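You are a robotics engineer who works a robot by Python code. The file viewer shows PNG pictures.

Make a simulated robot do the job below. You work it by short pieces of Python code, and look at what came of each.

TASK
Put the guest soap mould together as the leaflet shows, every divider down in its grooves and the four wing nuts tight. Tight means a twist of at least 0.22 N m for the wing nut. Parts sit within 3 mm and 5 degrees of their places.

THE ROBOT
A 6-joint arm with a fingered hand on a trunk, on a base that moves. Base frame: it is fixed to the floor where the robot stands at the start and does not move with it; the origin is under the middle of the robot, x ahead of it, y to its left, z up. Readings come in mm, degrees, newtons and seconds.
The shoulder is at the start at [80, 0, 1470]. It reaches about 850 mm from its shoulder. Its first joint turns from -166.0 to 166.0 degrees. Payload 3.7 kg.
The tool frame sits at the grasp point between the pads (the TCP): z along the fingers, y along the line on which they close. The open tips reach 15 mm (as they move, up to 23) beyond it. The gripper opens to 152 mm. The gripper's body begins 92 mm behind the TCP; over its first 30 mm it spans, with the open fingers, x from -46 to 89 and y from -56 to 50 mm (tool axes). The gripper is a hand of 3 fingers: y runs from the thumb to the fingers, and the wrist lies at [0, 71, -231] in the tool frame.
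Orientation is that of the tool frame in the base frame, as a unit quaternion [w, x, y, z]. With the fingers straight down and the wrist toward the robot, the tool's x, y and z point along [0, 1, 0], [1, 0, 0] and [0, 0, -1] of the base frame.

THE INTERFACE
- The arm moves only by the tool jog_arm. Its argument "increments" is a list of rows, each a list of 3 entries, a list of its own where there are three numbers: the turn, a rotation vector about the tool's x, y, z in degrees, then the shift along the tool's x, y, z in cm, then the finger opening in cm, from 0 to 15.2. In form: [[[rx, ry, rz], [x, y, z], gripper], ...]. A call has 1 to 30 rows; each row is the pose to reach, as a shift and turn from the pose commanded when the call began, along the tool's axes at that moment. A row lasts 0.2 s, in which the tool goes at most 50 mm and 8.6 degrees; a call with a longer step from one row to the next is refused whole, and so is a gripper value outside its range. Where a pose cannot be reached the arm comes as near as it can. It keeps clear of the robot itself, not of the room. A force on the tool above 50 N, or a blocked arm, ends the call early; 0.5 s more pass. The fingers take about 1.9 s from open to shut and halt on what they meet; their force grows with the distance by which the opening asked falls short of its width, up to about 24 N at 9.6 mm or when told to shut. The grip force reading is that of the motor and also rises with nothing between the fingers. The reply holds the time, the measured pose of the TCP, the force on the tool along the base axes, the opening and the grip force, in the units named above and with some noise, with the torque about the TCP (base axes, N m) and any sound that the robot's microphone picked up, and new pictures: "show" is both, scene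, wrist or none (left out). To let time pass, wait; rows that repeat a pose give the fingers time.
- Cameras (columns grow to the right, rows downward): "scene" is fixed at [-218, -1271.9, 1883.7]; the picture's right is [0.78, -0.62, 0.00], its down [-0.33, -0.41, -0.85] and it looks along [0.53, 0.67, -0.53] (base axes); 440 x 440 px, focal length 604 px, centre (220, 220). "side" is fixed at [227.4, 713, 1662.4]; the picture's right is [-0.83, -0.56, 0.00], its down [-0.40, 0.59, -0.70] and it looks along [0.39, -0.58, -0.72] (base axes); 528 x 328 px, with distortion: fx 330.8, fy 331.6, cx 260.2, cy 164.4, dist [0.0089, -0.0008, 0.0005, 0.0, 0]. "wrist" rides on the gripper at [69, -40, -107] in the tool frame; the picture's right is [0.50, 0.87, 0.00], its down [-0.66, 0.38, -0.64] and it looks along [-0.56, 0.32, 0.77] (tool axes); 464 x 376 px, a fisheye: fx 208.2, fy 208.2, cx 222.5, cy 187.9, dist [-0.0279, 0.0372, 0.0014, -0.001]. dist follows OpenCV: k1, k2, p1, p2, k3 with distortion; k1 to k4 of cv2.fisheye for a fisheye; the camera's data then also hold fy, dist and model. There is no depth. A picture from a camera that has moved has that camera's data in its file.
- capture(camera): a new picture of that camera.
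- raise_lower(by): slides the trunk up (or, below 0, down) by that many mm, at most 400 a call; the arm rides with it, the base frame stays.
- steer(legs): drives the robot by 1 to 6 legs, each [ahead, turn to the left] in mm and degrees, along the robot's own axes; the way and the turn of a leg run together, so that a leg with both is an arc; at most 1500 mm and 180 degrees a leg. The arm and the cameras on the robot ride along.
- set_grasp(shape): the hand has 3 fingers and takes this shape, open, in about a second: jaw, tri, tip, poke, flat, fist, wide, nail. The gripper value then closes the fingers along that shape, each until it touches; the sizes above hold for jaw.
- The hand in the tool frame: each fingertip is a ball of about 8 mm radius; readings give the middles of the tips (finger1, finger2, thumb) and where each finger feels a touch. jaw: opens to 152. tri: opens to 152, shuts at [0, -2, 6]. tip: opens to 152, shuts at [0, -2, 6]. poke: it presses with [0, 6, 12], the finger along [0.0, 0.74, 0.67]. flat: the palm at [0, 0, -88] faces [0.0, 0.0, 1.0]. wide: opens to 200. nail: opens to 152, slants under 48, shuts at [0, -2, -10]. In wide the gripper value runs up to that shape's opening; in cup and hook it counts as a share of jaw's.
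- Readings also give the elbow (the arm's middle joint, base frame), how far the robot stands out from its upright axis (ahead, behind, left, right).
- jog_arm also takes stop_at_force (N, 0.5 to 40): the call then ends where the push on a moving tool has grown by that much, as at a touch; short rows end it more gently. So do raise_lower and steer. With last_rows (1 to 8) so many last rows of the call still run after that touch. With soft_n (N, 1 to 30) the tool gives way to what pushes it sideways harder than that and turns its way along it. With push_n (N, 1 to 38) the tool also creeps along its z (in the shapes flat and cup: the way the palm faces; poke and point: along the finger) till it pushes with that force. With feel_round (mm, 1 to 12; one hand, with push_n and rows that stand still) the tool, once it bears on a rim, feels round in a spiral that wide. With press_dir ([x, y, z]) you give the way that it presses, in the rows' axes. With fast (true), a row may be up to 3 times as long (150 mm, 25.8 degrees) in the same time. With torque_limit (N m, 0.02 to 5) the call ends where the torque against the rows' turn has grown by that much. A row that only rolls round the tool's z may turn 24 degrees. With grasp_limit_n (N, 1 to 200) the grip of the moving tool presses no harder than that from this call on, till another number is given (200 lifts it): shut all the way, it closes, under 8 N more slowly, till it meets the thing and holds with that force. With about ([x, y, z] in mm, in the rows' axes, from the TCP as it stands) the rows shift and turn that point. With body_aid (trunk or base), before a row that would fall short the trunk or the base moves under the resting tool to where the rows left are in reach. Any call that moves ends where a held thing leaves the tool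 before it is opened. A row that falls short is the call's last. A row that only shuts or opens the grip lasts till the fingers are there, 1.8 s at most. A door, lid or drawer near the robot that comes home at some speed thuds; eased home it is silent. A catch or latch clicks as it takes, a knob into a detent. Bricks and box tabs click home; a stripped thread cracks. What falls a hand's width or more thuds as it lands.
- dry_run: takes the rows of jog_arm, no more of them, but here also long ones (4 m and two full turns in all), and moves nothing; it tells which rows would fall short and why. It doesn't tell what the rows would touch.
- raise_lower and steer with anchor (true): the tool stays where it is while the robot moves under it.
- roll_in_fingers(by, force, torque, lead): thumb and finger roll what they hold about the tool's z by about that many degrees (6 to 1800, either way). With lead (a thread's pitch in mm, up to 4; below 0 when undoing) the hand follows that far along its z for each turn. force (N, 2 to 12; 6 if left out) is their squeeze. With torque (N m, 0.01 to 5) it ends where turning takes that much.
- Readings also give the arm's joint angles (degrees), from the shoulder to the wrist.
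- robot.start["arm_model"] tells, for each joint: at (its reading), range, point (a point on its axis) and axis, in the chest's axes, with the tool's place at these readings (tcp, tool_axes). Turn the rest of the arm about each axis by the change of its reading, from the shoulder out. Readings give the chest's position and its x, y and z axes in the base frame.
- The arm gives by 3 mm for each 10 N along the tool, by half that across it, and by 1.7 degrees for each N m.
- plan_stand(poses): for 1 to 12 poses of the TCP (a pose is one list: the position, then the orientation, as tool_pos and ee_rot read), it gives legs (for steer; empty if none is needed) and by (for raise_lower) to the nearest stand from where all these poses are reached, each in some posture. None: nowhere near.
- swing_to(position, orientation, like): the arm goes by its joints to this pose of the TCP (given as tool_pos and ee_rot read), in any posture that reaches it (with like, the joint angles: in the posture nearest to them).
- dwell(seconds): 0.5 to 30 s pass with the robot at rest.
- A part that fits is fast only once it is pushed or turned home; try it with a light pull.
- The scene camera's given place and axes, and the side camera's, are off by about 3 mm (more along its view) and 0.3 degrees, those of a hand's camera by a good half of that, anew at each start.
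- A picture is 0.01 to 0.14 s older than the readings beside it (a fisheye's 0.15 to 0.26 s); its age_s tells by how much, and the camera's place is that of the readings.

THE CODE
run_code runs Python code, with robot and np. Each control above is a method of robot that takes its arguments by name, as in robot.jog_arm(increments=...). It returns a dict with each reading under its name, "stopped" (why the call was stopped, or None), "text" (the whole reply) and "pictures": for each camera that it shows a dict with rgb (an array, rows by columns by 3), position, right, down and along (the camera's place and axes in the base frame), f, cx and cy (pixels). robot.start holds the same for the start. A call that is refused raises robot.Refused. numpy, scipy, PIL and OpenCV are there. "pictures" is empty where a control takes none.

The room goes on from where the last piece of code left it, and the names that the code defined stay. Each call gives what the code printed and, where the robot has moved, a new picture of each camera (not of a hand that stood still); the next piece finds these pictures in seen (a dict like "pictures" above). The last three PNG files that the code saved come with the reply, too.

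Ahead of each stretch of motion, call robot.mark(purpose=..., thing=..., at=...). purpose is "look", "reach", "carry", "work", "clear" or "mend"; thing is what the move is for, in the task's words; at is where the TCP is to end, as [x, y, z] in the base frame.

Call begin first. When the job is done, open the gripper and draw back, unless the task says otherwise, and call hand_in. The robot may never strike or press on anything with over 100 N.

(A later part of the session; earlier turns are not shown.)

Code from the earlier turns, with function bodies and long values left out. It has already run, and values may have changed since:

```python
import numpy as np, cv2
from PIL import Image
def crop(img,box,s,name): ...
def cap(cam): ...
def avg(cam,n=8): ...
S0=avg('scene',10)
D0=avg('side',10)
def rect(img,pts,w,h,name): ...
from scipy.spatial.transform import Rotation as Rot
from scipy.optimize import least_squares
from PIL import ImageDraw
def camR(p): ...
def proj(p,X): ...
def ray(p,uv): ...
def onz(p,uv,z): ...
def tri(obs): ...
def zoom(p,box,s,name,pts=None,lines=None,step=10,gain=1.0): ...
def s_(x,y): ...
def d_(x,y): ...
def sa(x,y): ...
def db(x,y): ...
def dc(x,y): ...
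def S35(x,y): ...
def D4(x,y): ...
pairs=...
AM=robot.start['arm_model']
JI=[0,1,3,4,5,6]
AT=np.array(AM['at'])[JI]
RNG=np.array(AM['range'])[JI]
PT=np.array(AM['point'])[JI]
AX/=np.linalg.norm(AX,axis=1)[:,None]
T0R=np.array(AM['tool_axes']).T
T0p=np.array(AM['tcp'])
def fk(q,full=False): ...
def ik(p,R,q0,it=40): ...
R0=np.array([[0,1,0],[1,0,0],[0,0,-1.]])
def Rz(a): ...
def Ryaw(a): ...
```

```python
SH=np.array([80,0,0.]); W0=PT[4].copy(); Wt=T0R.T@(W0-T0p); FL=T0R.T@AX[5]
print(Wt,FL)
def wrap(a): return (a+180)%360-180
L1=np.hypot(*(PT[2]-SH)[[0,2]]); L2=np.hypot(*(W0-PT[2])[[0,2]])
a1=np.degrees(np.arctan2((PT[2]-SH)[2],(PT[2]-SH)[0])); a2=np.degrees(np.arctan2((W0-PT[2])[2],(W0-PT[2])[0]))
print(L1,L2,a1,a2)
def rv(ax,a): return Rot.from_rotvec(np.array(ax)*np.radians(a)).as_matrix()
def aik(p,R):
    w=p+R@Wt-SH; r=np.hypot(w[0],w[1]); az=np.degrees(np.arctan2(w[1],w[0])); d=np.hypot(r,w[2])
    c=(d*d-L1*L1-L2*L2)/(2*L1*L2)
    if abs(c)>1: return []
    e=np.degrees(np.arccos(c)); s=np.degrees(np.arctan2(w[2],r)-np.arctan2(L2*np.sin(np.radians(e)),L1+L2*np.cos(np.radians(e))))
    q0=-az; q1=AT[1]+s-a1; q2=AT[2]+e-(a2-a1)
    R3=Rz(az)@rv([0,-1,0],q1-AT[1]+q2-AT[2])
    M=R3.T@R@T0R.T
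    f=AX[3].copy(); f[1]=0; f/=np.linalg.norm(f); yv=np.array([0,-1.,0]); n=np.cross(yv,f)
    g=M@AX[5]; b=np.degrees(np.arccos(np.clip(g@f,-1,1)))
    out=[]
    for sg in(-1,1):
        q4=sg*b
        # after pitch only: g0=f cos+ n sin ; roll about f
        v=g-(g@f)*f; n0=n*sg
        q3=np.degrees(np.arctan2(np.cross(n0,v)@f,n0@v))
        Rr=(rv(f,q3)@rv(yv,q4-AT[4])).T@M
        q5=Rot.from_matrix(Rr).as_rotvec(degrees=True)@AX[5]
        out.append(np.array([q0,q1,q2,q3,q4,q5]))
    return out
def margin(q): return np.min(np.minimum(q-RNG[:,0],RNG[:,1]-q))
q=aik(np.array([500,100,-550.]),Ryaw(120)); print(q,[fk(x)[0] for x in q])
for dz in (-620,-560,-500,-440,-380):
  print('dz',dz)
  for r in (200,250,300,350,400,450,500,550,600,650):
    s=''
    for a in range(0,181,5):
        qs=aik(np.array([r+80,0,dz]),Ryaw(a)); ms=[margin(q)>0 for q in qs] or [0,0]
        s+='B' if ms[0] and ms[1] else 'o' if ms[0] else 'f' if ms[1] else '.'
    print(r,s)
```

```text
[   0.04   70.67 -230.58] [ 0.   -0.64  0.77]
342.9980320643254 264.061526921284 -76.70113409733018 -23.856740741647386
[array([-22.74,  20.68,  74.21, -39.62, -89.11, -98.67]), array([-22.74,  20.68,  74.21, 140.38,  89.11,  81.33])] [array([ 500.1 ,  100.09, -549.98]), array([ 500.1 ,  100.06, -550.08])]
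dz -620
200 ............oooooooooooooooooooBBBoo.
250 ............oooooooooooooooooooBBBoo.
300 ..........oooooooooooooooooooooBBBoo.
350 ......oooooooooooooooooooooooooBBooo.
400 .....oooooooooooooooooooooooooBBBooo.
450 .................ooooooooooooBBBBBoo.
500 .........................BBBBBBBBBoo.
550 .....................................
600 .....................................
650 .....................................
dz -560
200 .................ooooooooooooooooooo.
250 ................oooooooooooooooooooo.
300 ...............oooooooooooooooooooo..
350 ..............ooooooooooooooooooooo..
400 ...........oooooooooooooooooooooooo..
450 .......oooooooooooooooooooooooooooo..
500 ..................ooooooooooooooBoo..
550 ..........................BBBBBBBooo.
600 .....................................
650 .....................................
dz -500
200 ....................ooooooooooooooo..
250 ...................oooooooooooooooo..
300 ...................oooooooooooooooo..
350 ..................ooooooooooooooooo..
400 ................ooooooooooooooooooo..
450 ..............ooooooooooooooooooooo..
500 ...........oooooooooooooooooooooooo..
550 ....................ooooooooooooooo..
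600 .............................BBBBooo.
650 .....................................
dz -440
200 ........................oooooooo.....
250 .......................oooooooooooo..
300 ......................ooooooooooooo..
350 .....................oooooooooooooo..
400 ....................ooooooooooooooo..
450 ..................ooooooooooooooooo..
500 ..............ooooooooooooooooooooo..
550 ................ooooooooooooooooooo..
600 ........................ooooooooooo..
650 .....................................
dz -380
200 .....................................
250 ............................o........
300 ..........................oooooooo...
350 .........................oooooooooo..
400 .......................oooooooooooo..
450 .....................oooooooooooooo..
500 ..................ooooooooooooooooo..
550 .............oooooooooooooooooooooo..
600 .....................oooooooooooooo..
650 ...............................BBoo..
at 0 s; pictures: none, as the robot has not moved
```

```python
W0p=avg('wrist',4)
zoom(D0,(280,0,528,328),3.6,'a.png',step=20,gain=1.5)
zoom(S0,(0,200,440,440),3,'b.png',step=20,gain=1.3)
zoom(W0p,(0,0,464,376),2.8,'c.png',step=20,gain=1.4)
```

```text
at 0 s; pictures: a.png, b.png, c.png
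```

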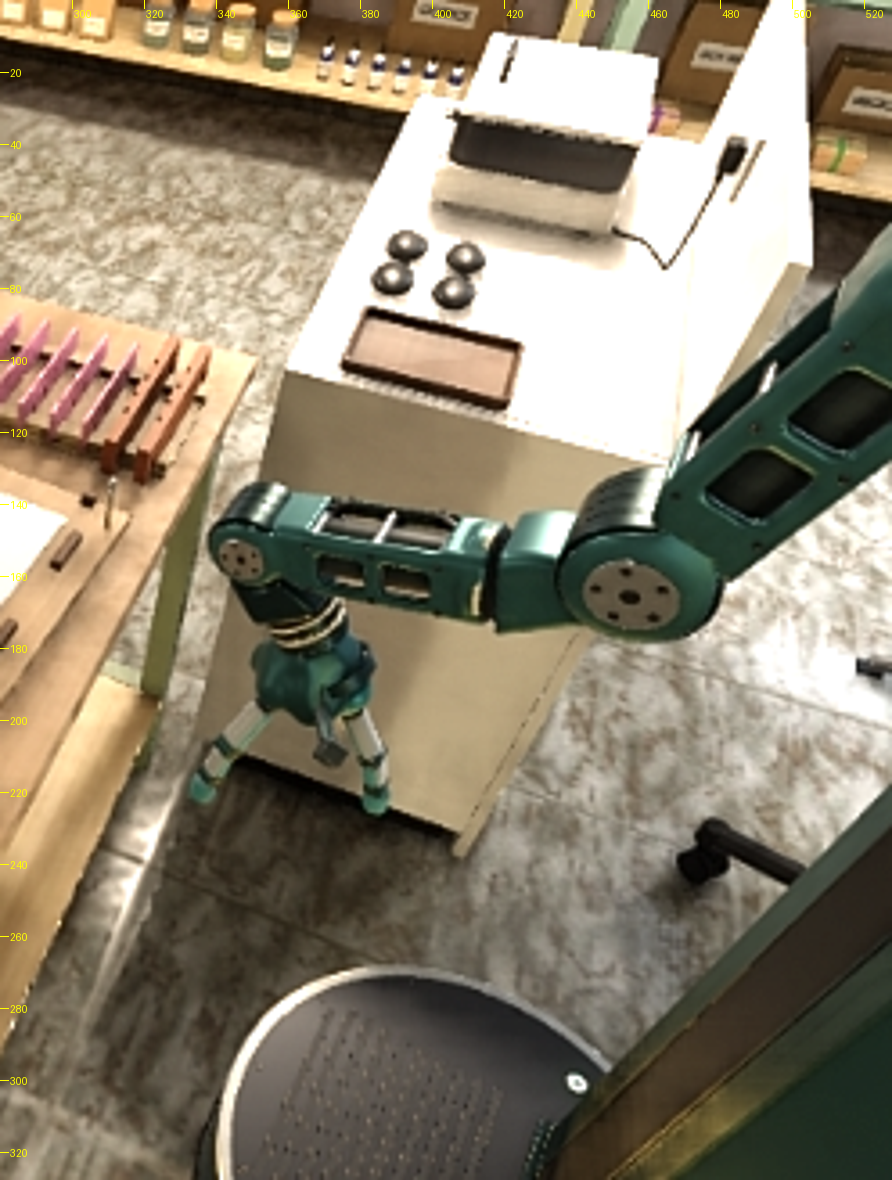

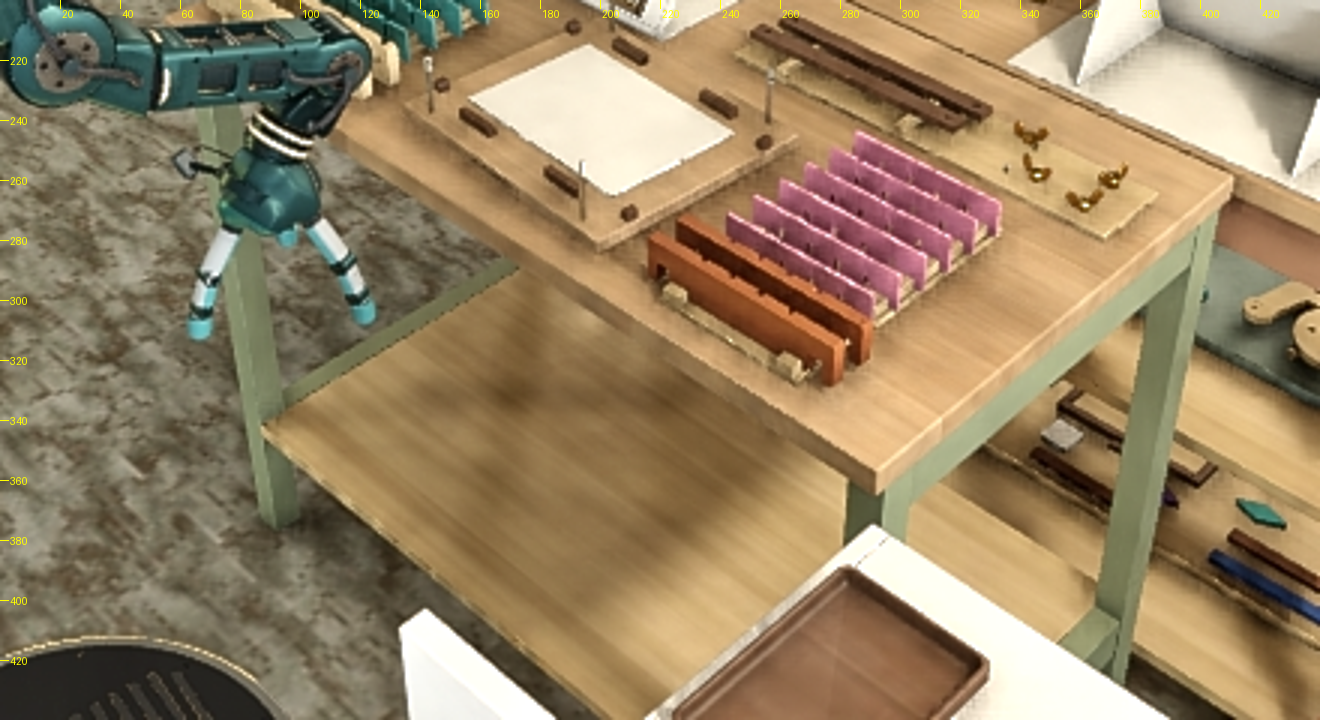

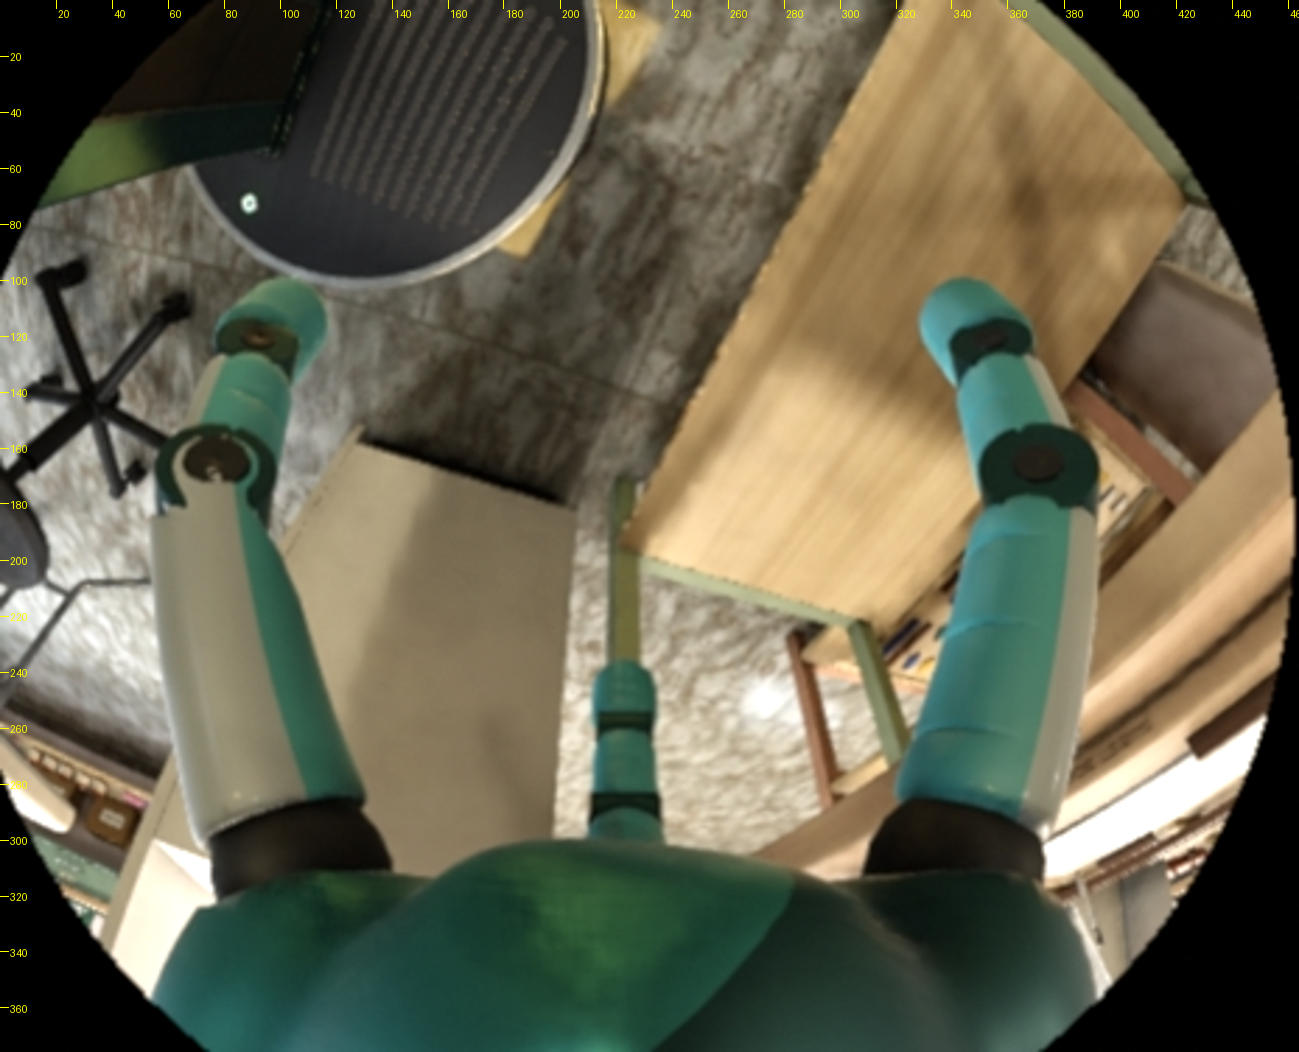

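```python
def wc(x,y): return np.array([x/2.8,y/2.8])
def da(x,y): return np.array([280+x/3.6,y/3.6])
def sb(x,y): return np.array([x/3,200+y/3])
print('shelf NR',tri([(W0p,wc(620,545)),(D0,da(160,710))]))
print('cab foot1',tri([(W0p,wc(360,428)),(D0,da(460,855))]))
print('cab top corner',tri([(S0,sb(873,526)),(D0,da(286,371))]))
print('cab foot2',onz(W0p,[wc(577,507)],0))
print('leg NR',onz(W0p,[wc(625,480)],0),'leg NL',onz(S0,[sb(275,528)],0))
print('led',tri([(W0p,wc(249,203)),(D0,da(577,1082))]))
for z in (200,250,300):
    print(z,'shelf',onz(S0,[sb(262,428),sb(610,715)],z)[:,:2].ravel(),onz(W0p,[wc(620,545),wc(895,0)],z)[:,:2].ravel())
    print(' rim w',onz(W0p,[wc(185,170),wc(270,265),wc(370,290),wc(500,248),wc(590,140),wc(606,40)],z)[:,:2].ravel())
    print(' rim d',onz(D0,[da(610,1065),da(500,995),da(380,965),da(270,1015),da(218,1120)],z)[:,:2].ravel())
    print(' pillar',onz(W0p,[wc(280,152),wc(330,5)],z)[:,:2].ravel(), 'yellow',onz(W0p,[wc(525,257),wc(660,25)],z-150)[:,:2].ravel())
```

```text
shelf NR (array([ 568.18, -410.62,  275.2 ]), [array([ 0.72, -2.18]), array([ 0.62, -1.61])])
cab foot1 (array([  95.64, -703.76,  -99.08]), [array([ 0.16, -0.23]), array([ 0.17, -0.21])])
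cab top corner (array([ 557.62, -560.6 ,  794.91]), [array([-2.3 ,  2.12]), array([-1.06, -1.3 ])])
cab foot2 [[ 570.07 -592.18    0.  ]]
leg NR [[ 619.31 -488.1     0.  ]] leg NL [[484.22 476.56   0.  ]]
led (array([ -86.59, -198.14,  237.47]), [array([-0.15,  0.1 ]), array([-0.13,  0.08])])
200 shelf [ 481.73  461.37  567.94 -191.53] [ 605.   -480.96  465.95  379.  ]
 rim w [-224.12 -200.75  -50.81 -285.05  103.38 -261.7   239.42 -137.7   271.38   29.99  227.73  142.77]
 rim d [-123.65 -267.38   13.57 -283.03  155.03 -236.44  247.53  -91.41  247.83   65.72]
 pillar [ -82.5  -132.8   -86.83   58.52] yellow [ 268.16 -177.57  264.21  213.38]
250 shelf [ 460.95  409.9   544.61 -223.62] [ 582.76 -441.95  453.58  356.97]
 rim w [-187.52 -181.64  -26.5  -259.95  116.74 -238.26  243.13 -123.06  272.81   32.73  232.26  137.5 ]
 rim d [-111.64 -233.86   20.88 -248.98  157.5  -203.98  246.84  -63.91  247.13   87.85]
 pillar [ -55.95 -118.5   -59.97   59.23] yellow [ 269.53 -163.17  265.81  204.91]
300 shelf [ 440.17  358.43  521.27 -255.7 ] [ 560.52 -402.95  441.21  334.94]
 rim w [-150.92 -162.52   -2.2  -234.85  130.1  -214.82  246.83 -108.42  274.25   35.47  236.79  132.24]
 rim d [ -99.64 -200.34   28.19 -214.92  159.98 -171.52  246.15  -36.41  246.43  109.98]
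 pillar [ -29.39 -104.21  -33.11   59.95] yellow [ 270.9  -148.76  267.42  196.44]
at 0 s; pictures: none, as the robot has not moved
```

```python
def Rt(yaw,tilt=0,pitch=0):
    # tilt: about tool y; pitch: about tool x
    return Ryaw(yaw)@rv([0,1,0],tilt)@rv([1,0,0],pitch)
def best(p,R,sh,hd=8):
    pc=Rz(-hd)@(np.array(p,float)-np.array(sh))+SH
    qs=aik(pc,Rz(-hd)@R)
    if not qs: return -99,None
    q=qs[0]
    return margin(q),q
MC=np.array([701.7,-2.6,0]); MA=3.3
def M(a,b,z): return MC+Rz(MA)@np.array([a,b,0.])+[0,0,z]
TU=np.array([0.989,0.147,0]); TV=np.array([-0.147,0.989,0]); TO=np.array([589,-535,0])+550*TV
def T(u,v,z): return TO+u*TU+v*TV+[0,0,z]
def rng_t(p,yaw,sh,lift=70,sgn=None):
    ok=[]
    for t in range(-35,36,5):
        ms=[best(np.array(p)+[0,0,l],Rt(yaw,t),sh) for l in (0,lift)]
        if min(m for m,q in ms)>2 and (sgn is None or all(np.sign(q[5])==sgn for m,q in ms)): ok.append(t)
    return (ok[0],ok[-1]) if ok else None
for v in (60,0,-60,-120):
  for h in (1478,1430,1380):
    sh=T(-200,v,h)
    print('v',v,'h',h,sh[:2])
    print('  rack187',[rng_t(p,187,sh) for p in ([521,337,862],[559,342,862],[596,347,860],[710,362,860])],'rack7',[rng_t(p,7,sh) for p in ([521,337,862],[559,342,862])])
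    print('  mould183+',[rng_t(M(a,0,870),183.3,sh,sgn=-1) for a in (-90,-50,50,90)],'183-',[rng_t(M(a,0,870),183.3,sh,sgn=1) for a in (-90,90)],'3',[rng_t(M(a,0,870),3.3,sh) for a in (-90,-50,50,90)])
    print('  end187',[rng_t(p,187.5,sh) for p in ([610,-336,860],[648,-331,860],[686,-326,857],[876,-301,857])],'end7',[rng_t(p,7.5,sh) for p in ([610,-336,860],[648,-331,860])],'pl93',[rng_t(M(0,b,870),93.3,sh) for b in (-124,124)],'pl-87',[rng_t(M(0,b,870),-86.7,sh) for b in (-124,124)])
```

```text
v 60 h 1478 [301.53  38.89]
  rack187 [(-35, 30), (-35, 25), (-35, 20), (-30, 0)] rack7 [None, None]
  mould183+ [(35, 35), None, None, (35, 35)] 183- [(-35, 5), (-25, 0)] 3 [None, None, None, None]
  end187 [(0, 35), (5, 35), (10, 35), None] end7 [None, None] pl93 [(-35, 10), (-35, 10)] pl-87 [(0, 35), (-15, 35)]
v 60 h 1430 [301.53  38.89]
  rack187 [(-35, 35), (-35, 35), (-35, 30), (-35, 10)] rack7 [None, None]
  mould183+ [None, None, None, None] 183- [(-35, 5), (-35, -5)] 3 [None, None, None, None]
  end187 [(-10, 35), (-5, 35), (0, 35), None] end7 [(-35, -10), (-35, -25)] pl93 [(-35, 20), (-35, -5)] pl-87 [(20, 35), (-25, 35)]
v 60 h 1380 [301.53  38.89]
  rack187 [(-35, 35), (-35, 35), (-35, 35), (-35, 20)] rack7 [None, None]
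  mould183+ [None, None, None, None] 183- [(-35, 5), (-35, -30)] 3 [None, None, None, None]
  end187 [(-20, 35), (-15, 35), (-10, 35), None] end7 [(-35, -35), (-35, -35)] pl93 [(-35, 25), (-35, -20)] pl-87 [(35, 35), (5, 35)]
v 0 h 1478 [310.35 -20.45]
  rack187 [(-35, 20), (-35, 15), (-35, 10), (-35, -20)] rack7 [(25, 35), (15, 35)]
  mould183+ [(20, 35), (20, 35), (25, 35), (25, 35)] 183- [(-35, -15), (-35, -20)] 3 [None, None, None, None]
  end187 [(-15, 35), (-10, 35), (-5, 35), None] end7 [(-35, -5), (-35, -25)] pl93 [(-35, 15), (-35, 10)] pl-87 [(-5, 35), (-15, 35)]
v 0 h 1430 [310.35 -20.45]
  rack187 [(-35, 30), (-35, 25), (-35, 20), (-35, 0)] rack7 [None, None]
  mould183+ [(30, 35), (35, 35), None, (35, 35)] 183- [(-35, -25), (-35, -35)] 3 [None, None, None, None]
  end187 [(-25, 35), (-20, 35), (-15, 35), None] end7 [(-35, -35), (-35, -35)] pl93 [(-35, 25), (-35, -15)] pl-87 [(15, 35), (-25, 35)]
v 0 h 1380 [310.35 -20.45]
  rack187 [(-35, 35), (-35, 30), (-35, 30), (-35, 10)] rack7 [None, None]
  mould183+ [None, None, None, None] 183- [None, None] 3 [None, None, None, None]
  end187 [(-30, 35), (-25, 35), (-20, 35), (30, 35)] end7 [None, None] pl93 [(-35, 30), (-35, -30)] pl-87 [(30, 35), (-15, 35)]
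v -60 h 1478 [319.17 -79.79]
  rack187 [(-35, 10), (-35, 5), (-35, 0), None] rack7 [(15, 35), None]
  mould183+ [(-5, 35), (0, 35), (5, 35), (5, 30)] 183- [(-35, -35), (-35, -35)] 3 [None, None, None, None]
  end187 [(-25, 35), (-20, 35), (-15, 35), None] end7 [None, (-35, -35)] pl93 [(-35, 15), (-35, 0)] pl-87 [(-15, 35), (-15, 35)]
v -60 h 1430 [319.17 -79.79]
  rack187 [(-35, 15), (-35, 10), (-35, 10), (-35, -15)] rack7 [(25, 35), (20, 35)]
  mould183+ [(-5, 35), (0, 35), (10, 35), (10, 35)] 183- [None, None] 3 [None, None, None, None]
  end187 [(-35, 35), (-30, 35), (-25, 35), None] end7 [None, None] pl93 [(-35, 25), (-35, -25)] pl-87 [(10, 35), (-20, 35)]
v -60 h 1380 [319.17 -79.79]
  rack187 [(-35, 25), (-35, 20), (-35, 15), (-35, -5)] rack7 [None, None]
  mould183+ [(-5, 35), None, None, (35, 35)] 183- [None, None] 3 [None, None, None, None]
  end187 [(-35, 35), (-35, 35), (-35, 35), (5, 35)] end7 [None, None] pl93 [(-35, 0), (-35, -35)] pl-87 [(25, 35), (-30, 35)]
v -120 h 1478 [ 327.99 -139.13]
  rack187 [(-35, -5), (-35, -10), (-35, -20), None] rack7 [None, None]
  mould183+ [(-20, 35), (-15, 35), (-15, 35), (-10, 25)] 183- [None, None] 3 [None, None, None, None]
  end187 [(-35, 35), (-35, 35), (-30, 35), None] end7 [None, None] pl93 [(-35, 20), (-35, -10)] pl-87 [(-15, 35), (-10, 35)]
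v -120 h 1430 [ 327.99 -139.13]
  rack187 [(-35, 5), (-35, 0), (-35, -5), None] rack7 [(20, 35), None]
  mould183+ [(-20, 35), (-20, 35), (-15, 35), (-15, 35)] 183- [None, None] 3 [None, None, None, None]
  end187 [(-35, 35), (-35, 35), (-35, 35), (5, 25)] end7 [None, None] pl93 [(-35, 0), (-35, -30)] pl-87 [(0, 35), (-20, 35)]
v -120 h 1380 [ 327.99 -139.13]
  rack187 [(-35, 10), (-35, 5), (-35, 0), (-35, -20)] rack7 [(20, 35), (15, 35)]
  mould183+ [(-25, 35), (-25, 35), (-20, 35), (-20, 35)] 183- [None, None] 3 [None, None, None, None]
  end187 [(-35, 35), (-35, 35), (-35, 35), (-10, 35)] end7 [None, None] pl93 [(-35, -15), None] pl-87 [(15, 35), (-25, 35)]
at 0 s; pictures: none, as the robot has not moved
```

```python
def marg(p,R,sh,hd=8):
    m,q=best(p,R,sh,hd)
    if q is None: return -99,None
    return min(m,(q[2]-13.5-12)/2),q
tasks={'w1':([521,337,862],7.3,M(-90,0,870),[-4]),'w2':([559,342,862],7.3,M(90,0,870),[176]),
'w1far':([521,337,862],7.3,M(90,0,870),[176]),'w2near':([559,342,862],7.3,M(-90,0,870),[-4]),
'eR':([610,-336,860],7.5,M(0,-124,870),[86]),'eL':([648,-331,860],7.5,M(0,124,870),[-94]),
't1':([596,347,860],7.3,M(50,0,870),[-4,176]),'t4':([710,362,860],7.3,M(-50,0,870),[-4,176]),
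'p1':([686,-326,857],7.5,M(0,83,880),[86,-94]),'p6':([876,-301,857],7.5,M(0,-83,880),[86,-94])}
def opts(t,sh,lifts=(50,60)):
    pp,y0,pl,turns=tasks[t]; out=[]
    for k in range(6):
        y=wrap(y0+60*k)
        a=[marg(np.array(pp)+[0,0,l],Ryaw(y),sh) for l in (0,lifts[0])]
        for tn in turns:
            b=[marg(np.array(pl)+[0,0,l],Ryaw(y+tn),sh) for l in (0,lifts[1])]
            m=min(x[0] for x in a+b)
            if m>1: out.append((int(y),int(wrap(y+tn)),int(m),int(abs(a[0][1][5]-b[0][1][5]))))
    return out
for v in (60,20,-20,-60,-100):
  for h in (1478,1440,1400):
    sh=T(-195,v,h)
    print('v',v,'h',h,sh[:2])
    print('   ',{t:opts(t,sh) for t in tasks})
```

```text
v 60 h 1478 [306.47  39.63]
    {'w1': [(127, 123, 5, 50), (-172, -176, 8, 275), (-112, -116, 10, 65)], 'w2': [(-52, 123, 9, 191)], 'w1far': [(-52, 123, 9, 195)], 'w2near': [(127, 123, 9, 48), (-172, -176, 8, 279), (-112, -116, 15, 58)], 'eR': [], 'eL': [], 't1': [(127, 123, 9, 43), (-172, -176, 3, 288), (-112, -116, 14, 53), (-52, 123, 14, 191)], 't4': [(-172, -176, 3, 283), (-112, -116, 3, 30)], 'p1': [(127, -146, 2, 299)], 'p6': []}
v 60 h 1440 [306.47  39.63]
    {'w1': [(-172, -176, 7, 282), (-112, -116, 8, 62)], 'w2': [(-52, 123, 16, 204)], 'w1far': [(-52, 123, 16, 208)], 'w2near': [(127, 123, 3, 47), (-172, -176, 7, 286), (-112, -116, 11, 56)], 'eR': [], 'eL': [(-172, 93, 2, 181)], 't1': [(127, 123, 8, 42), (-172, -176, 2, 295), (-112, -116, 17, 51), (-112, 63, 2, 210), (-52, 123, 17, 203)], 't4': [(-172, -176, 5, 296), (-112, -116, 13, 35)], 'p1': [(127, -146, 4, 308), (-172, -86, 2, 15), (-172, 93, 2, 185)], 'p6': []}
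v 60 h 1400 [306.47  39.63]
    {'w1': [(-172, -176, 5, 289), (-112, -116, 5, 58)], 'w2': [(-112, 63, 1, 217), (-52, 123, 10, 216)], 'w1far': [(-112, 63, 1, 222), (-52, 123, 10, 220)], 'w2near': [(-172, -176, 5, 293), (-112, -116, 5, 53)], 'eR': [], 'eL': [], 't1': [(127, 123, 1, 41), (-172, -176, 1, 301), (-112, -116, 15, 48), (-52, 123, 11, 214)], 't4': [(-172, -176, 3, 303), (-112, -116, 8, 34)], 'p1': [(67, 153, 5, 48), (127, -146, 2, 314)], 'p6': []}
v 20 h 1478 [312.35   0.07]
    {'w1': [(127, 123, 6, 48), (-112, -116, 4, 65)], 'w2': [(-52, 123, 10, 189)], 'w1far': [(-52, 123, 10, 194)], 'w2near': [(127, 123, 7, 48), (-112, -116, 10, 59)], 'eR': [(67, 153, 3, 70), (-172, -86, 5, 45)], 'eL': [(-172, 93, 6, 169)], 't1': [(-112, -116, 15, 53), (-52, 123, 9, 187)], 't4': [], 'p1': [(127, -146, 9, 305), (-172, -86, 4, 16), (-172, 93, 4, 174)], 'p6': []}
v 20 h 1440 [312.35   0.07]
    {'w1': [(-112, -116, 3, 62)], 'w2': [(-52, 123, 17, 203)], 'w1far': [(-52, 123, 17, 207)], 'w2near': [(127, 123, 4, 46), (-112, -116, 8, 56)], 'eR': [(67, 153, 2, 65)], 'eL': [], 't1': [(127, 123, 9, 44), (-112, -116, 13, 51), (-52, 123, 16, 200)], 't4': [(-112, -116, 7, 31)], 'p1': [(67, 153, 6, 43), (127, -146, 7, 312), (-172, -86, 9, 20)], 'p6': []}
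v 20 h 1400 [312.35   0.07]
    {'w1': [(-112, -116, 2, 58)], 'w2': [(-52, 123, 15, 214)], 'w1far': [(-52, 123, 15, 219)], 'w2near': [(-112, -116, 6, 53)], 'eR': [(67, 153, 1, 61)], 'eL': [(-112, 153, 2, 190)], 't1': [(127, 123, 2, 43), (-112, -116, 11, 48), (-52, 123, 16, 212)], 't4': [(-112, -116, 11, 32)], 'p1': [(67, 153, 13, 39), (127, -146, 5, 317), (-172, -86, 3, 21)], 'p6': []}
v -20 h 1478 [318.23 -39.49]
    {'w1': [(127, 123, 2, 49)], 'w2': [(-52, 123, 9, 185)], 'w1far': [(-52, 123, 9, 191)], 'w2near': [(-112, -116, 5, 58)], 'eR': [(67, 153, 10, 63), (127, -146, 2, 285), (-172, -86, 5, 44)], 'eL': [(-172, 93, 4, 170)], 't1': [(-112, -116, 11, 53), (-52, 123, 1, 180)], 't4': [], 'p1': [(67, 153, 4, 40), (127, -146, 12, 310), (-172, -86, 13, 20), (-172, 93, 4, 179)], 'p6': []}
v -20 h 1440 [318.23 -39.49]
    {'w1': [(127, 123, 1, 47)], 'w2': [(-52, 123, 16, 200)], 'w1far': [(-52, 123, 16, 205)], 'w2near': [(127, 123, 6, 46), (-112, -116, 4, 55)], 'eR': [(67, 153, 8, 59), (127, -146, 1, 291)], 'eL': [(-112, 153, 6, 180)], 't1': [(-112, -116, 9, 50), (-52, 123, 11, 196)], 't4': [], 'p1': [(67, 153, 13, 35), (127, -146, 10, 316), (-172, -86, 13, 22)], 'p6': []}
v -20 h 1400 [318.23 -39.49]
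    {'w1': [], 'w2': [(-52, 123, 19, 211)], 'w1far': [(-52, 123, 19, 216)], 'w2near': [(-112, -116, 3, 51)], 'eR': [(67, 153, 7, 56)], 'eL': [], 't1': [(127, 123, 5, 45), (-112, -116, 7, 47), (-52, 123, 18, 208)], 't4': [(-112, -116, 9, 29)], 'p1': [(67, 153, 19, 33), (127, -146, 8, 320), (-172, -86, 7, 22), (-112, 153, 4, 198)], 'p6': []}
v -60 h 1478 [324.11 -79.05]
    {'w1': [(-172, -176, 7, 61)], 'w2': [(-52, 123, 3, 177)], 'w1far': [(-52, 123, 8, 186)], 'w2near': [(-172, -176, 7, 60), (-112, -116, 1, 55)], 'eR': [(67, 153, 17, 56), (127, -146, 6, 285), (-172, -86, 7, 43)], 'eL': [(-172, 93, 4, 169), (-112, 153, 10, 169)], 't1': [(-112, -116, 7, 51)], 't4': [], 'p1': [(67, 153, 11, 32), (127, -146, 5, 313), (-172, -86, 19, 22), (-172, 93, 2, 180), (-112, 153, 1, 174)], 'p6': []}
v -60 h 1440 [324.11 -79.05]
    {'w1': [(-172, -176, 5, 56)], 'w2': [(-52, 123, 12, 195)], 'w1far': [(-52, 123, 15, 201)], 'w2near': [(-172, -176, 5, 54)], 'eR': [(67, 153, 15, 54), (127, -146, 5, 292)], 'eL': [(-112, 153, 3, 181)], 't1': [(-112, -116, 5, 49), (-52, 123, 3, 189)], 't4': [], 'p1': [(67, 153, 18, 30), (127, -146, 4, 318), (-172, -86, 17, 23), (-112, 153, 9, 187)], 'p6': []}
v -60 h 1400 [324.11 -79.05]
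    {'w1': [(-172, -176, 4, 52)], 'w2': [(-52, 123, 18, 208)], 'w1far': [(-52, 123, 20, 213)], 'w2near': [(127, 123, 3, 47), (-172, -176, 4, 49)], 'eR': [(67, 153, 12, 51), (127, -146, 4, 298)], 'eL': [], 't1': [(-112, -116, 4, 46), (-52, 123, 12, 203)], 't4': [], 'p1': [(67, 153, 14, 29), (127, -146, 2, 323), (-172, -86, 10, 22), (-112, 153, 2, 199)], 'p6': []}
v -100 h 1478 [ 329.99 -118.61]
    {'w1': [(-172, -176, 1, 59)], 'w2': [], 'w1far': [(-52, 123, 1, 175)], 'w2near': [], 'eR': [(67, 153, 22, 51), (127, -146, 12, 285), (-172, -86, 9, 42)], 'eL': [(-112, 153, 9, 169)], 't1': [], 't4': [], 'p1': [(67, 153, 15, 28), (-172, -86, 21, 24), (-172, 93, 1, 180), (-112, 153, 11, 176)], 'p6': []}
v -100 h 1440 [ 329.99 -118.61]
    {'w1': [(-172, -176, 11, 51)], 'w2': [(-52, 123, 3, 186)], 'w1far': [(-52, 123, 11, 195)], 'w2near': [(-172, -176, 7, 51)], 'eR': [(67, 153, 15, 49), (127, -146, 10, 292), (-172, -86, 3, 41)], 'eL': [(-112, 153, 3, 181)], 't1': [(-112, -116, 2, 47)], 't4': [], 'p1': [(67, 153, 16, 27), (-172, -86, 20, 23), (-112, 153, 8, 188)], 'p6': []}
v -100 h 1400 [ 329.99 -118.61]
    {'w1': [(-172, -176, 12, 47)], 'w2': [(-52, 123, 12, 202)], 'w1far': [(-52, 123, 17, 208)], 'w2near': [(-172, -176, 12, 46)], 'eR': [(67, 153, 9, 47), (127, -146, 8, 299)], 'eL': [], 't1': [(-172, -176, 5, 54), (-52, 123, 3, 195)], 't4': [], 'p1': [(67, 153, 10, 26), (-172, -86, 14, 23), (-112, 153, 1, 199)], 'p6': []}
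at 0 s; pictures: none, as the robot has not moved
```

```python
ps=[cap('wrist') for i in range(6)]
print(np.array([p['position'] for p in ps])); print(np.array([Rot.from_matrix(camR(p)@camR(ps[0]).T).as_rotvec(degrees=True) for p in ps]))
print(np.std([p['rgb'].astype(float) for p in ps],0)[100:280,120:330].mean())
def q2R(q): return Rot.from_quat([q[1],q[2],q[3],q[0]]).as_matrix()
def R2q(R):
    q=Rot.from_matrix(R).as_quat(); return [q[3],q[0],q[1],q[2]]
class St: pass
G=St(); G.p=np.array([330.,0,798.5]); G.R=R0.copy(); G.gap=15.2; G.last=robot.start; G.log=[]
G.sh=np.array([80,0,1470.]); G.hd=0.
def upd(r):
    G.last=r; G.log.append({k:v for k,v in r.items() if k not in('pictures',)})
    ax=np.array(r['chest axes']); G.hd=r['robot x, y, heading'][2]
    G.sh=np.array(r['chest position'])+Rz(G.hd)@SH
def brief(r):
    R=q2R(r['ee_rot'])
    print('t',r['time_s'],'stop',r['stopped'],'pos',r['tool_pos'],'yaw %.2f'%yaw_of(R),'zax',R[:,2].round(3),'F',r['wrist_force'],'T',r['ft_torque'],'gap',r['finger_gap'],'gf',r['grip_force'])
    known=('time_s','tool_pos','ee_rot','wrist_force','ft_torque','finger_gap','grip_force','shape','elbow','trunk travel','robot x','stands out','chest axes')
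    print('   ',' | '.join(l for l in r['text'].split('\n') if not l.startswith(known)))
def yaw_of(R):
    z=R[:,2]; ax=np.cross(z,[0,0,-1.]); s=np.linalg.norm(ax)
    if s>1e-9: R=Rot.from_rotvec(ax/s*np.arcsin(min(s,1))).as_matrix()@R
    return np.degrees(np.arctan2(R[1,1],R[0,1]))
def rows_of(path):
    rows=[]
    for p,R,g in path:
        rows.append([[float(x) for x in Rot.from_matrix(G.R.T@R).as_rotvec(degrees=True)],[float(x) for x in G.R.T@(np.array(p)-G.p)/10],float(g)])
    return rows
def sync(r):
    G.p=np.array(r['tool_pos'],float); G.R=q2R(r['ee_rot'])
def jog(path,show='none',quiet=False,**kw):
    r=robot.jog_arm(increments=rows_of(path),show=show,**kw); upd(r)
    G.gap=path[-1][2]
    if r['stopped'] or 'push_n' in kw or 'soft_n' in kw: sync(r)
    else: G.p=np.array(path[-1][0],float); G.R=path[-1][1].copy()
    if not quiet: brief(r); print('    cmd-meas',(G.p-r['tool_pos']).round(2),Rot.from_matrix(G.R@q2R(r['ee_rot']).T).as_rotvec(degrees=True).round(2))
    return r
def out_tilt(p,t):
    d=np.array(p[:2])-G.sh[:2]; d/=np.linalg.norm(d)
    return rv([d[1],-d[0],0],t)
def need_tilt(p,R,lim=3):
    for t in np.arange(0,60,1.):
        m,q=best(p,out_tilt(p,t)@R,G.sh,G.hd)
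        if q is not None and q[4]>-115+lim and q[2]>18: return t
    return 0
def plan(wps,step=35,astep=7.0,blend=25,auto=True,n=None,lim=3):
    """wps: list of (pos,yaw,gap[,tilt rotvec in base, deg]); starts at the commanded pose; rounded corners, eased speed"""
    y0=yaw_of(G.R); az=np.degrees(np.arctan2(*(G.p-G.sh)[[1,0]])); y0=az+wrap(y0-az)
    t0=Rot.from_matrix(G.R@Ryaw(y0).T).as_rotvec(degrees=True)
    K=[np.r_[G.p,y0,G.gap,t0]]
    for w in wps:
        az=np.degrees(np.arctan2(*(np.array(w[0])-G.sh)[[1,0]]))
        K.append(np.r_[w[0],az+wrap(w[1]-az),w[2],w[3] if len(w)>3 else np.zeros(3)])
    K=np.array(K,float)
    cost=lambda d: max(np.linalg.norm(d[:3]),np.hypot(d[3],np.linalg.norm(d[5:]))*step/astep,abs(d[4])*step/1.6,1e-6)
    pts=[K[0]]
    for i in range(1,len(K)-1):
        a=K[i-1]-K[i]; b=K[i+1]-K[i]
        fa=min(0.45,blend/max(np.linalg.norm(a[:3]),1e-6)); fb=min(0.45,blend/max(np.linalg.norm(b[:3]),1e-6))
        for s in np.linspace(0,1,9): pts.append(K[i]+(1-s)**2*fa*a+s*s*fb*b)
    pts.append(K[-1]); pts=np.array(pts)
    c=np.r_[0,np.cumsum([cost(d) for d in np.diff(pts,axis=0)])]
    N=200; u=np.linspace(0,c[-1],N); D=np.stack([np.interp(u,c,pts[:,j]) for j in range(8)],1)
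    Rs=[Rot.from_rotvec(np.radians(d[5:])).as_matrix()@Ryaw(d[3]) for d in D]
    if auto:
        idx=np.linspace(0,N-1,41).astype(int)
        nt=np.array([need_tilt(D[i,:3],Rs[i],lim) for i in idx],float); nt[0]=0; nt[-1]=0
        if nt.max()>0:
            from scipy.ndimage import maximum_filter1d,gaussian_filter1d
            tt=np.interp(np.arange(N),idx,nt); sm=gaussian_filter1d(maximum_filter1d(tt,25),6)
            w=np.clip(np.minimum(np.arange(N),np.arange(N)[::-1])/20,0,1); tt=np.maximum(tt,sm*w)
            Rs=[out_tilt(D[i,:3],tt[i])@Rs[i] for i in range(N)]
            G.maxtilt=tt.max()
        else: G.maxtilt=0
    dc=[max(np.linalg.norm(D[i+1,:3]-D[i,:3])/step,np.degrees(Rot.from_matrix(Rs[i].T@Rs[i+1]).magnitude())/astep,abs(D[i+1,4]-D[i,4])/1.6,1e-9) for i in range(N-1)]
    c=np.r_[0,np.cumsum(dc)]
    if n is None: n=int(np.ceil(c[-1]+1.5)) if c[-1]>1 else 2
    v=np.ones(n); 
    if n>=5: v[0]=0.5; v[-1]=0.35; v[-2]=0.75
    s=np.cumsum(v)/v.sum()*c[-1]
    out=[]
    for x in s:
        f=np.interp(x,c,np.arange(N)); i=min(int(f),N-2); a=f-i
        d=D[i]*(1-a)+D[i+1]*a; R=Rs[i]@Rot.from_rotvec(a*Rot.from_matrix(Rs[i].T@Rs[i+1]).as_rotvec()).as_matrix()
        out.append((d[:3],R,float(np.clip(d[4],0,15.2))))
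    return out
def check(path,verbose=False):
    ms=[]
    for p,R,g in path:
        m,q=best(p,R,G.sh,G.hd); ms.append(m)
        if verbose: print(p.round(0),round(yaw_of(R)),'tilt',round(np.degrees(np.arccos(min(1,-R[2,2])))),round(g,1),None if q is None else q.round(0))
    print('rows',len(path),'min margin %.1f'%min(ms))
    return min(ms)
def dry(path):
    r=robot.dry_run(increments=rows_of(path[:30])); print(r['text'])
def go(path,**kw):
    r=None
    k=int(np.ceil(len(path)/30)); L=int(np.ceil(len(path)/k))
    for i in range(0,len(path),L):
        r=jog(path[i:i+L],**kw)
        if r['stopped']: break
    return r
# stand
def drive_end(legs,x=0,y=0,h=0):
    for d,t in legs:
        tr=np.radians(t); ch=d if abs(tr)<1e-6 else 2*d/tr*np.sin(tr/2)
        x+=ch*np.cos(np.radians(h)+tr/2); y+=ch*np.sin(np.radians(h)+tr/2); h+=t
    return np.array([x,y,h])
sol=least_squares(lambda v: drive_end([[v[0],v[1]],[v[0],v[2]]])-[237,-51,8],[120,-30,38]).x; print(sol)
```

```text
[[291.6  68.6 904.5]
 [291.6  68.6 904.5]
 [291.6  68.6 904.5]
 [291.6  68.6 904.5]
 [291.6  68.6 904.5]
 [291.6  68.6 904.5]]
[[0. 0. 0.]
 [0. 0. 0.]
 [0. 0. 0.]
 [0. 0. 0.]
 [0. 0. 0.]
 [0. 0. 0.]]
5.214712812705698
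[122.93 -28.28  36.28]
at 0 s; pictures: none, as the robot has not moved
```

```python
pt=np.array([424,118,985.]); 
t=need_tilt(pt,Ryaw(-60),4); print(t)
tv=Rot.from_matrix(out_tilt(pt,t)).as_rotvec(degrees=True)
path=plan([([375,40,930],-40,15.2,tv),(pt,-60,15.2,tv)],blend=60)
check(path,True); dry(path)
```

```text
17.0
[331.   1. 801.] -1 tilt 3 15.2 [   0.    5.   71.    1. -113.    1.]
[335.   4. 812.] -4 tilt 9 15.2 [   1.    0.   80.    3. -112.    3.]
[339.   8. 826.] -8 tilt 13 15.2 [   2.   -3.   87.    6. -111.    6.]
[345.  14. 844.] -14 tilt 17 15.2 [   3.   -5.   93.   10. -111.   10.]
[352.  19. 862.] -19 tilt 20 15.2 [   4.   -7.   98.   15. -111.   15.]
[359.  26. 882.] -25 tilt 23 15.2 [   5.   -8.  103.   20. -112.   20.]
[366.  33. 901.] -31 tilt 25 15.2 [   6.   -8.  107.   25. -112.   26.]
[375.  44. 921.] -37 tilt 27 15.2 [   6.   -9.  110.   30. -111.   32.]
[386.  58. 940.] -44 tilt 27 15.2 [   5.   -7.  112.   35. -111.   42.]
[399.  78. 957.] -50 tilt 25 15.2 [   1.   -4.  113.   39. -110.   53.]
[412.  98. 971.] -55 tilt 22 15.2 [  -3.   -0.  112.   42. -110.   65.]
[419. 110. 980.] -58 tilt 18 15.2 [  -5.    3.  110.   43. -111.   73.]
[424. 118. 985.] -60 tilt 17 15.2 [  -6.    5.  110.   43. -110.   77.]
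rows 13 min margin 2.3
every row is in reach
fingertips at the last pose, as now bent (base frame): [[506.0, 118.0, 1002.0], [386.0, 47.0, 960.0], [384.0, 192.0, 974.0]]
at 0 s; pictures: scene, wrist, side
```

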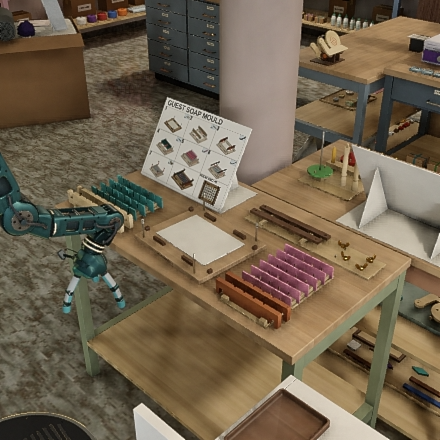

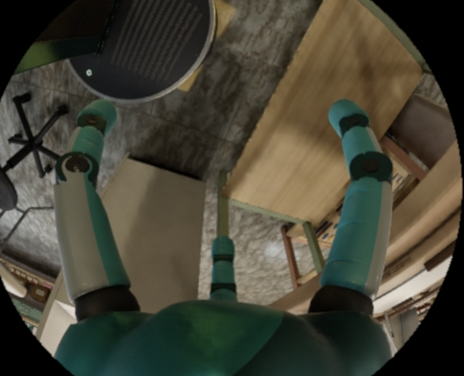

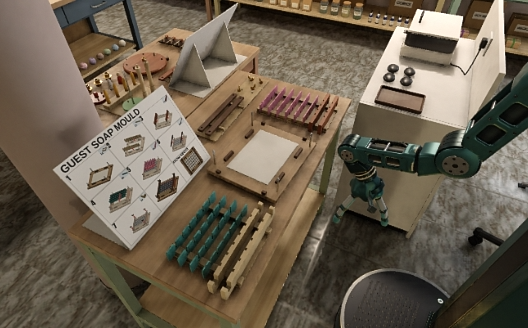

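```python
robot.mark(purpose='reach',thing='first side wall',at=[521,337,862])
r=go(path)
def steer(legs,**kw):
    h0=G.hd; c0=np.array(G.last['robot x, y, heading'][:2]+[0.])
    r=robot.steer(legs=legs,**kw); upd(r); sync(r); brief(r); print(r['robot x, y, heading'],r['stands out'],G.sh); return r
r=steer([[122.9,-28.3],[122.9,36.3]])
```

```text
t 3.1 stop None pos [423.2, 117.2, 985.0] yaw -59.88 zax [ 0.27  0.1  -0.96] F [-0.1, -0.2, 1.5] T [-0.04, -0.04, -0.01] gap 151.9 gf 0.0
    fingertips: [[72.5, 41.6, 5.4], [-72.6, 41.9, 6.6], [-1.0, -83.9, 5.5]] | joint angles: [-6.1, 5.0, 0.0, 109.6, 43.3, -110.9, 77.2] | joints allow a turn about the tool's z of: [90.0, 0.0] | chest position: [0.1, 0.5, 1469.5]
    cmd-meas [0.8 0.8 0. ] [-0.14 -0.21 -0.15]
t 7.1 stop None pos [639.6, 129.0, 984.9] yaw -51.26 zax [ 0.26  0.14 -0.96] F [0.3, 0.1, -0.3] T [0.0, 0.02, -0.01] gap 151.9 gf 0.1
    fingertips: [[72.5, 41.6, 5.4], [-72.6, 41.9, 6.6], [-1.0, -83.9, 5.5]] | joint angles: [-6.1, 4.9, 0.0, 109.6, 43.3, -110.7, 77.0] | chest position: [239.1, -50.7, 1469.1]
[237.8, -51.0, 8.6] [518.0, 268.0, 304.0, 304.0] [ 318.2   -38.74 1469.1 ]
at 7 s; pictures: scene, wrist, side
```

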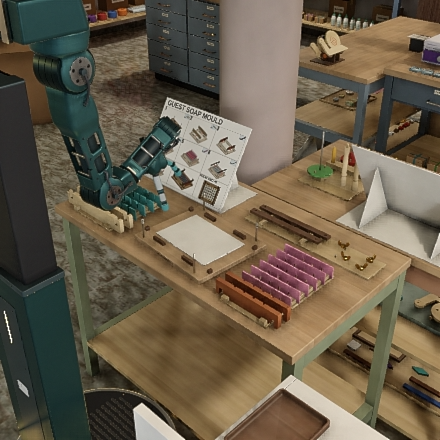

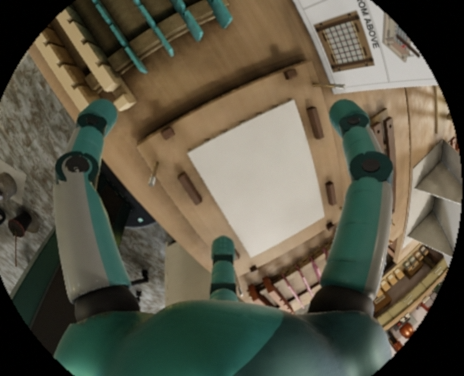

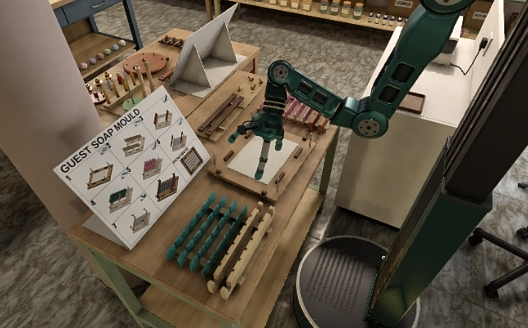

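```python
V={}
def snap(name,n=6,cams=('wrist',)):
    for c in cams:
        p=avg(c,n); p['tool_pos']=np.array(G.last['tool_pos']); p['ee_R']=q2R(G.last['ee_rot']); p['tips']=G.last['fingertips']; p['cmd']=(G.p.copy(),G.R.copy())
        V[name if c=='wrist' else name+'_'+c]=p
    return V[name] if name in V else None
p=snap('v1',8)
print(p['position'],p['ee_R'].T@(p['position']-p['tool_pos']),camR(p)@p['ee_R'])
p0=W0p; R_=q2R(robot.start['ee_rot']); print(R_.T@(p0['position']-robot.start['tool_pos']),camR(p0)@R_)
zoom(p,(120,50,360,290),5.5,'a.png')
zoom(p,(20,0,250,130),6,'b.png')
zoom(p,(285,0,445,110),8,'c.png')
```

```text
[ 638.7  186.7 1105.3] [  69.14  -39.56 -107.15] [[ 0.5   0.86  0.  ]
 [-0.66  0.38 -0.64]
 [-0.56  0.32  0.77]]
[  69.15  -38.85 -106.25] [[ 0.5   0.87 -0.  ]
 [-0.66  0.38 -0.65]
 [-0.56  0.32  0.76]]
at 7 s; pictures: a.png, b.png, c.png
```

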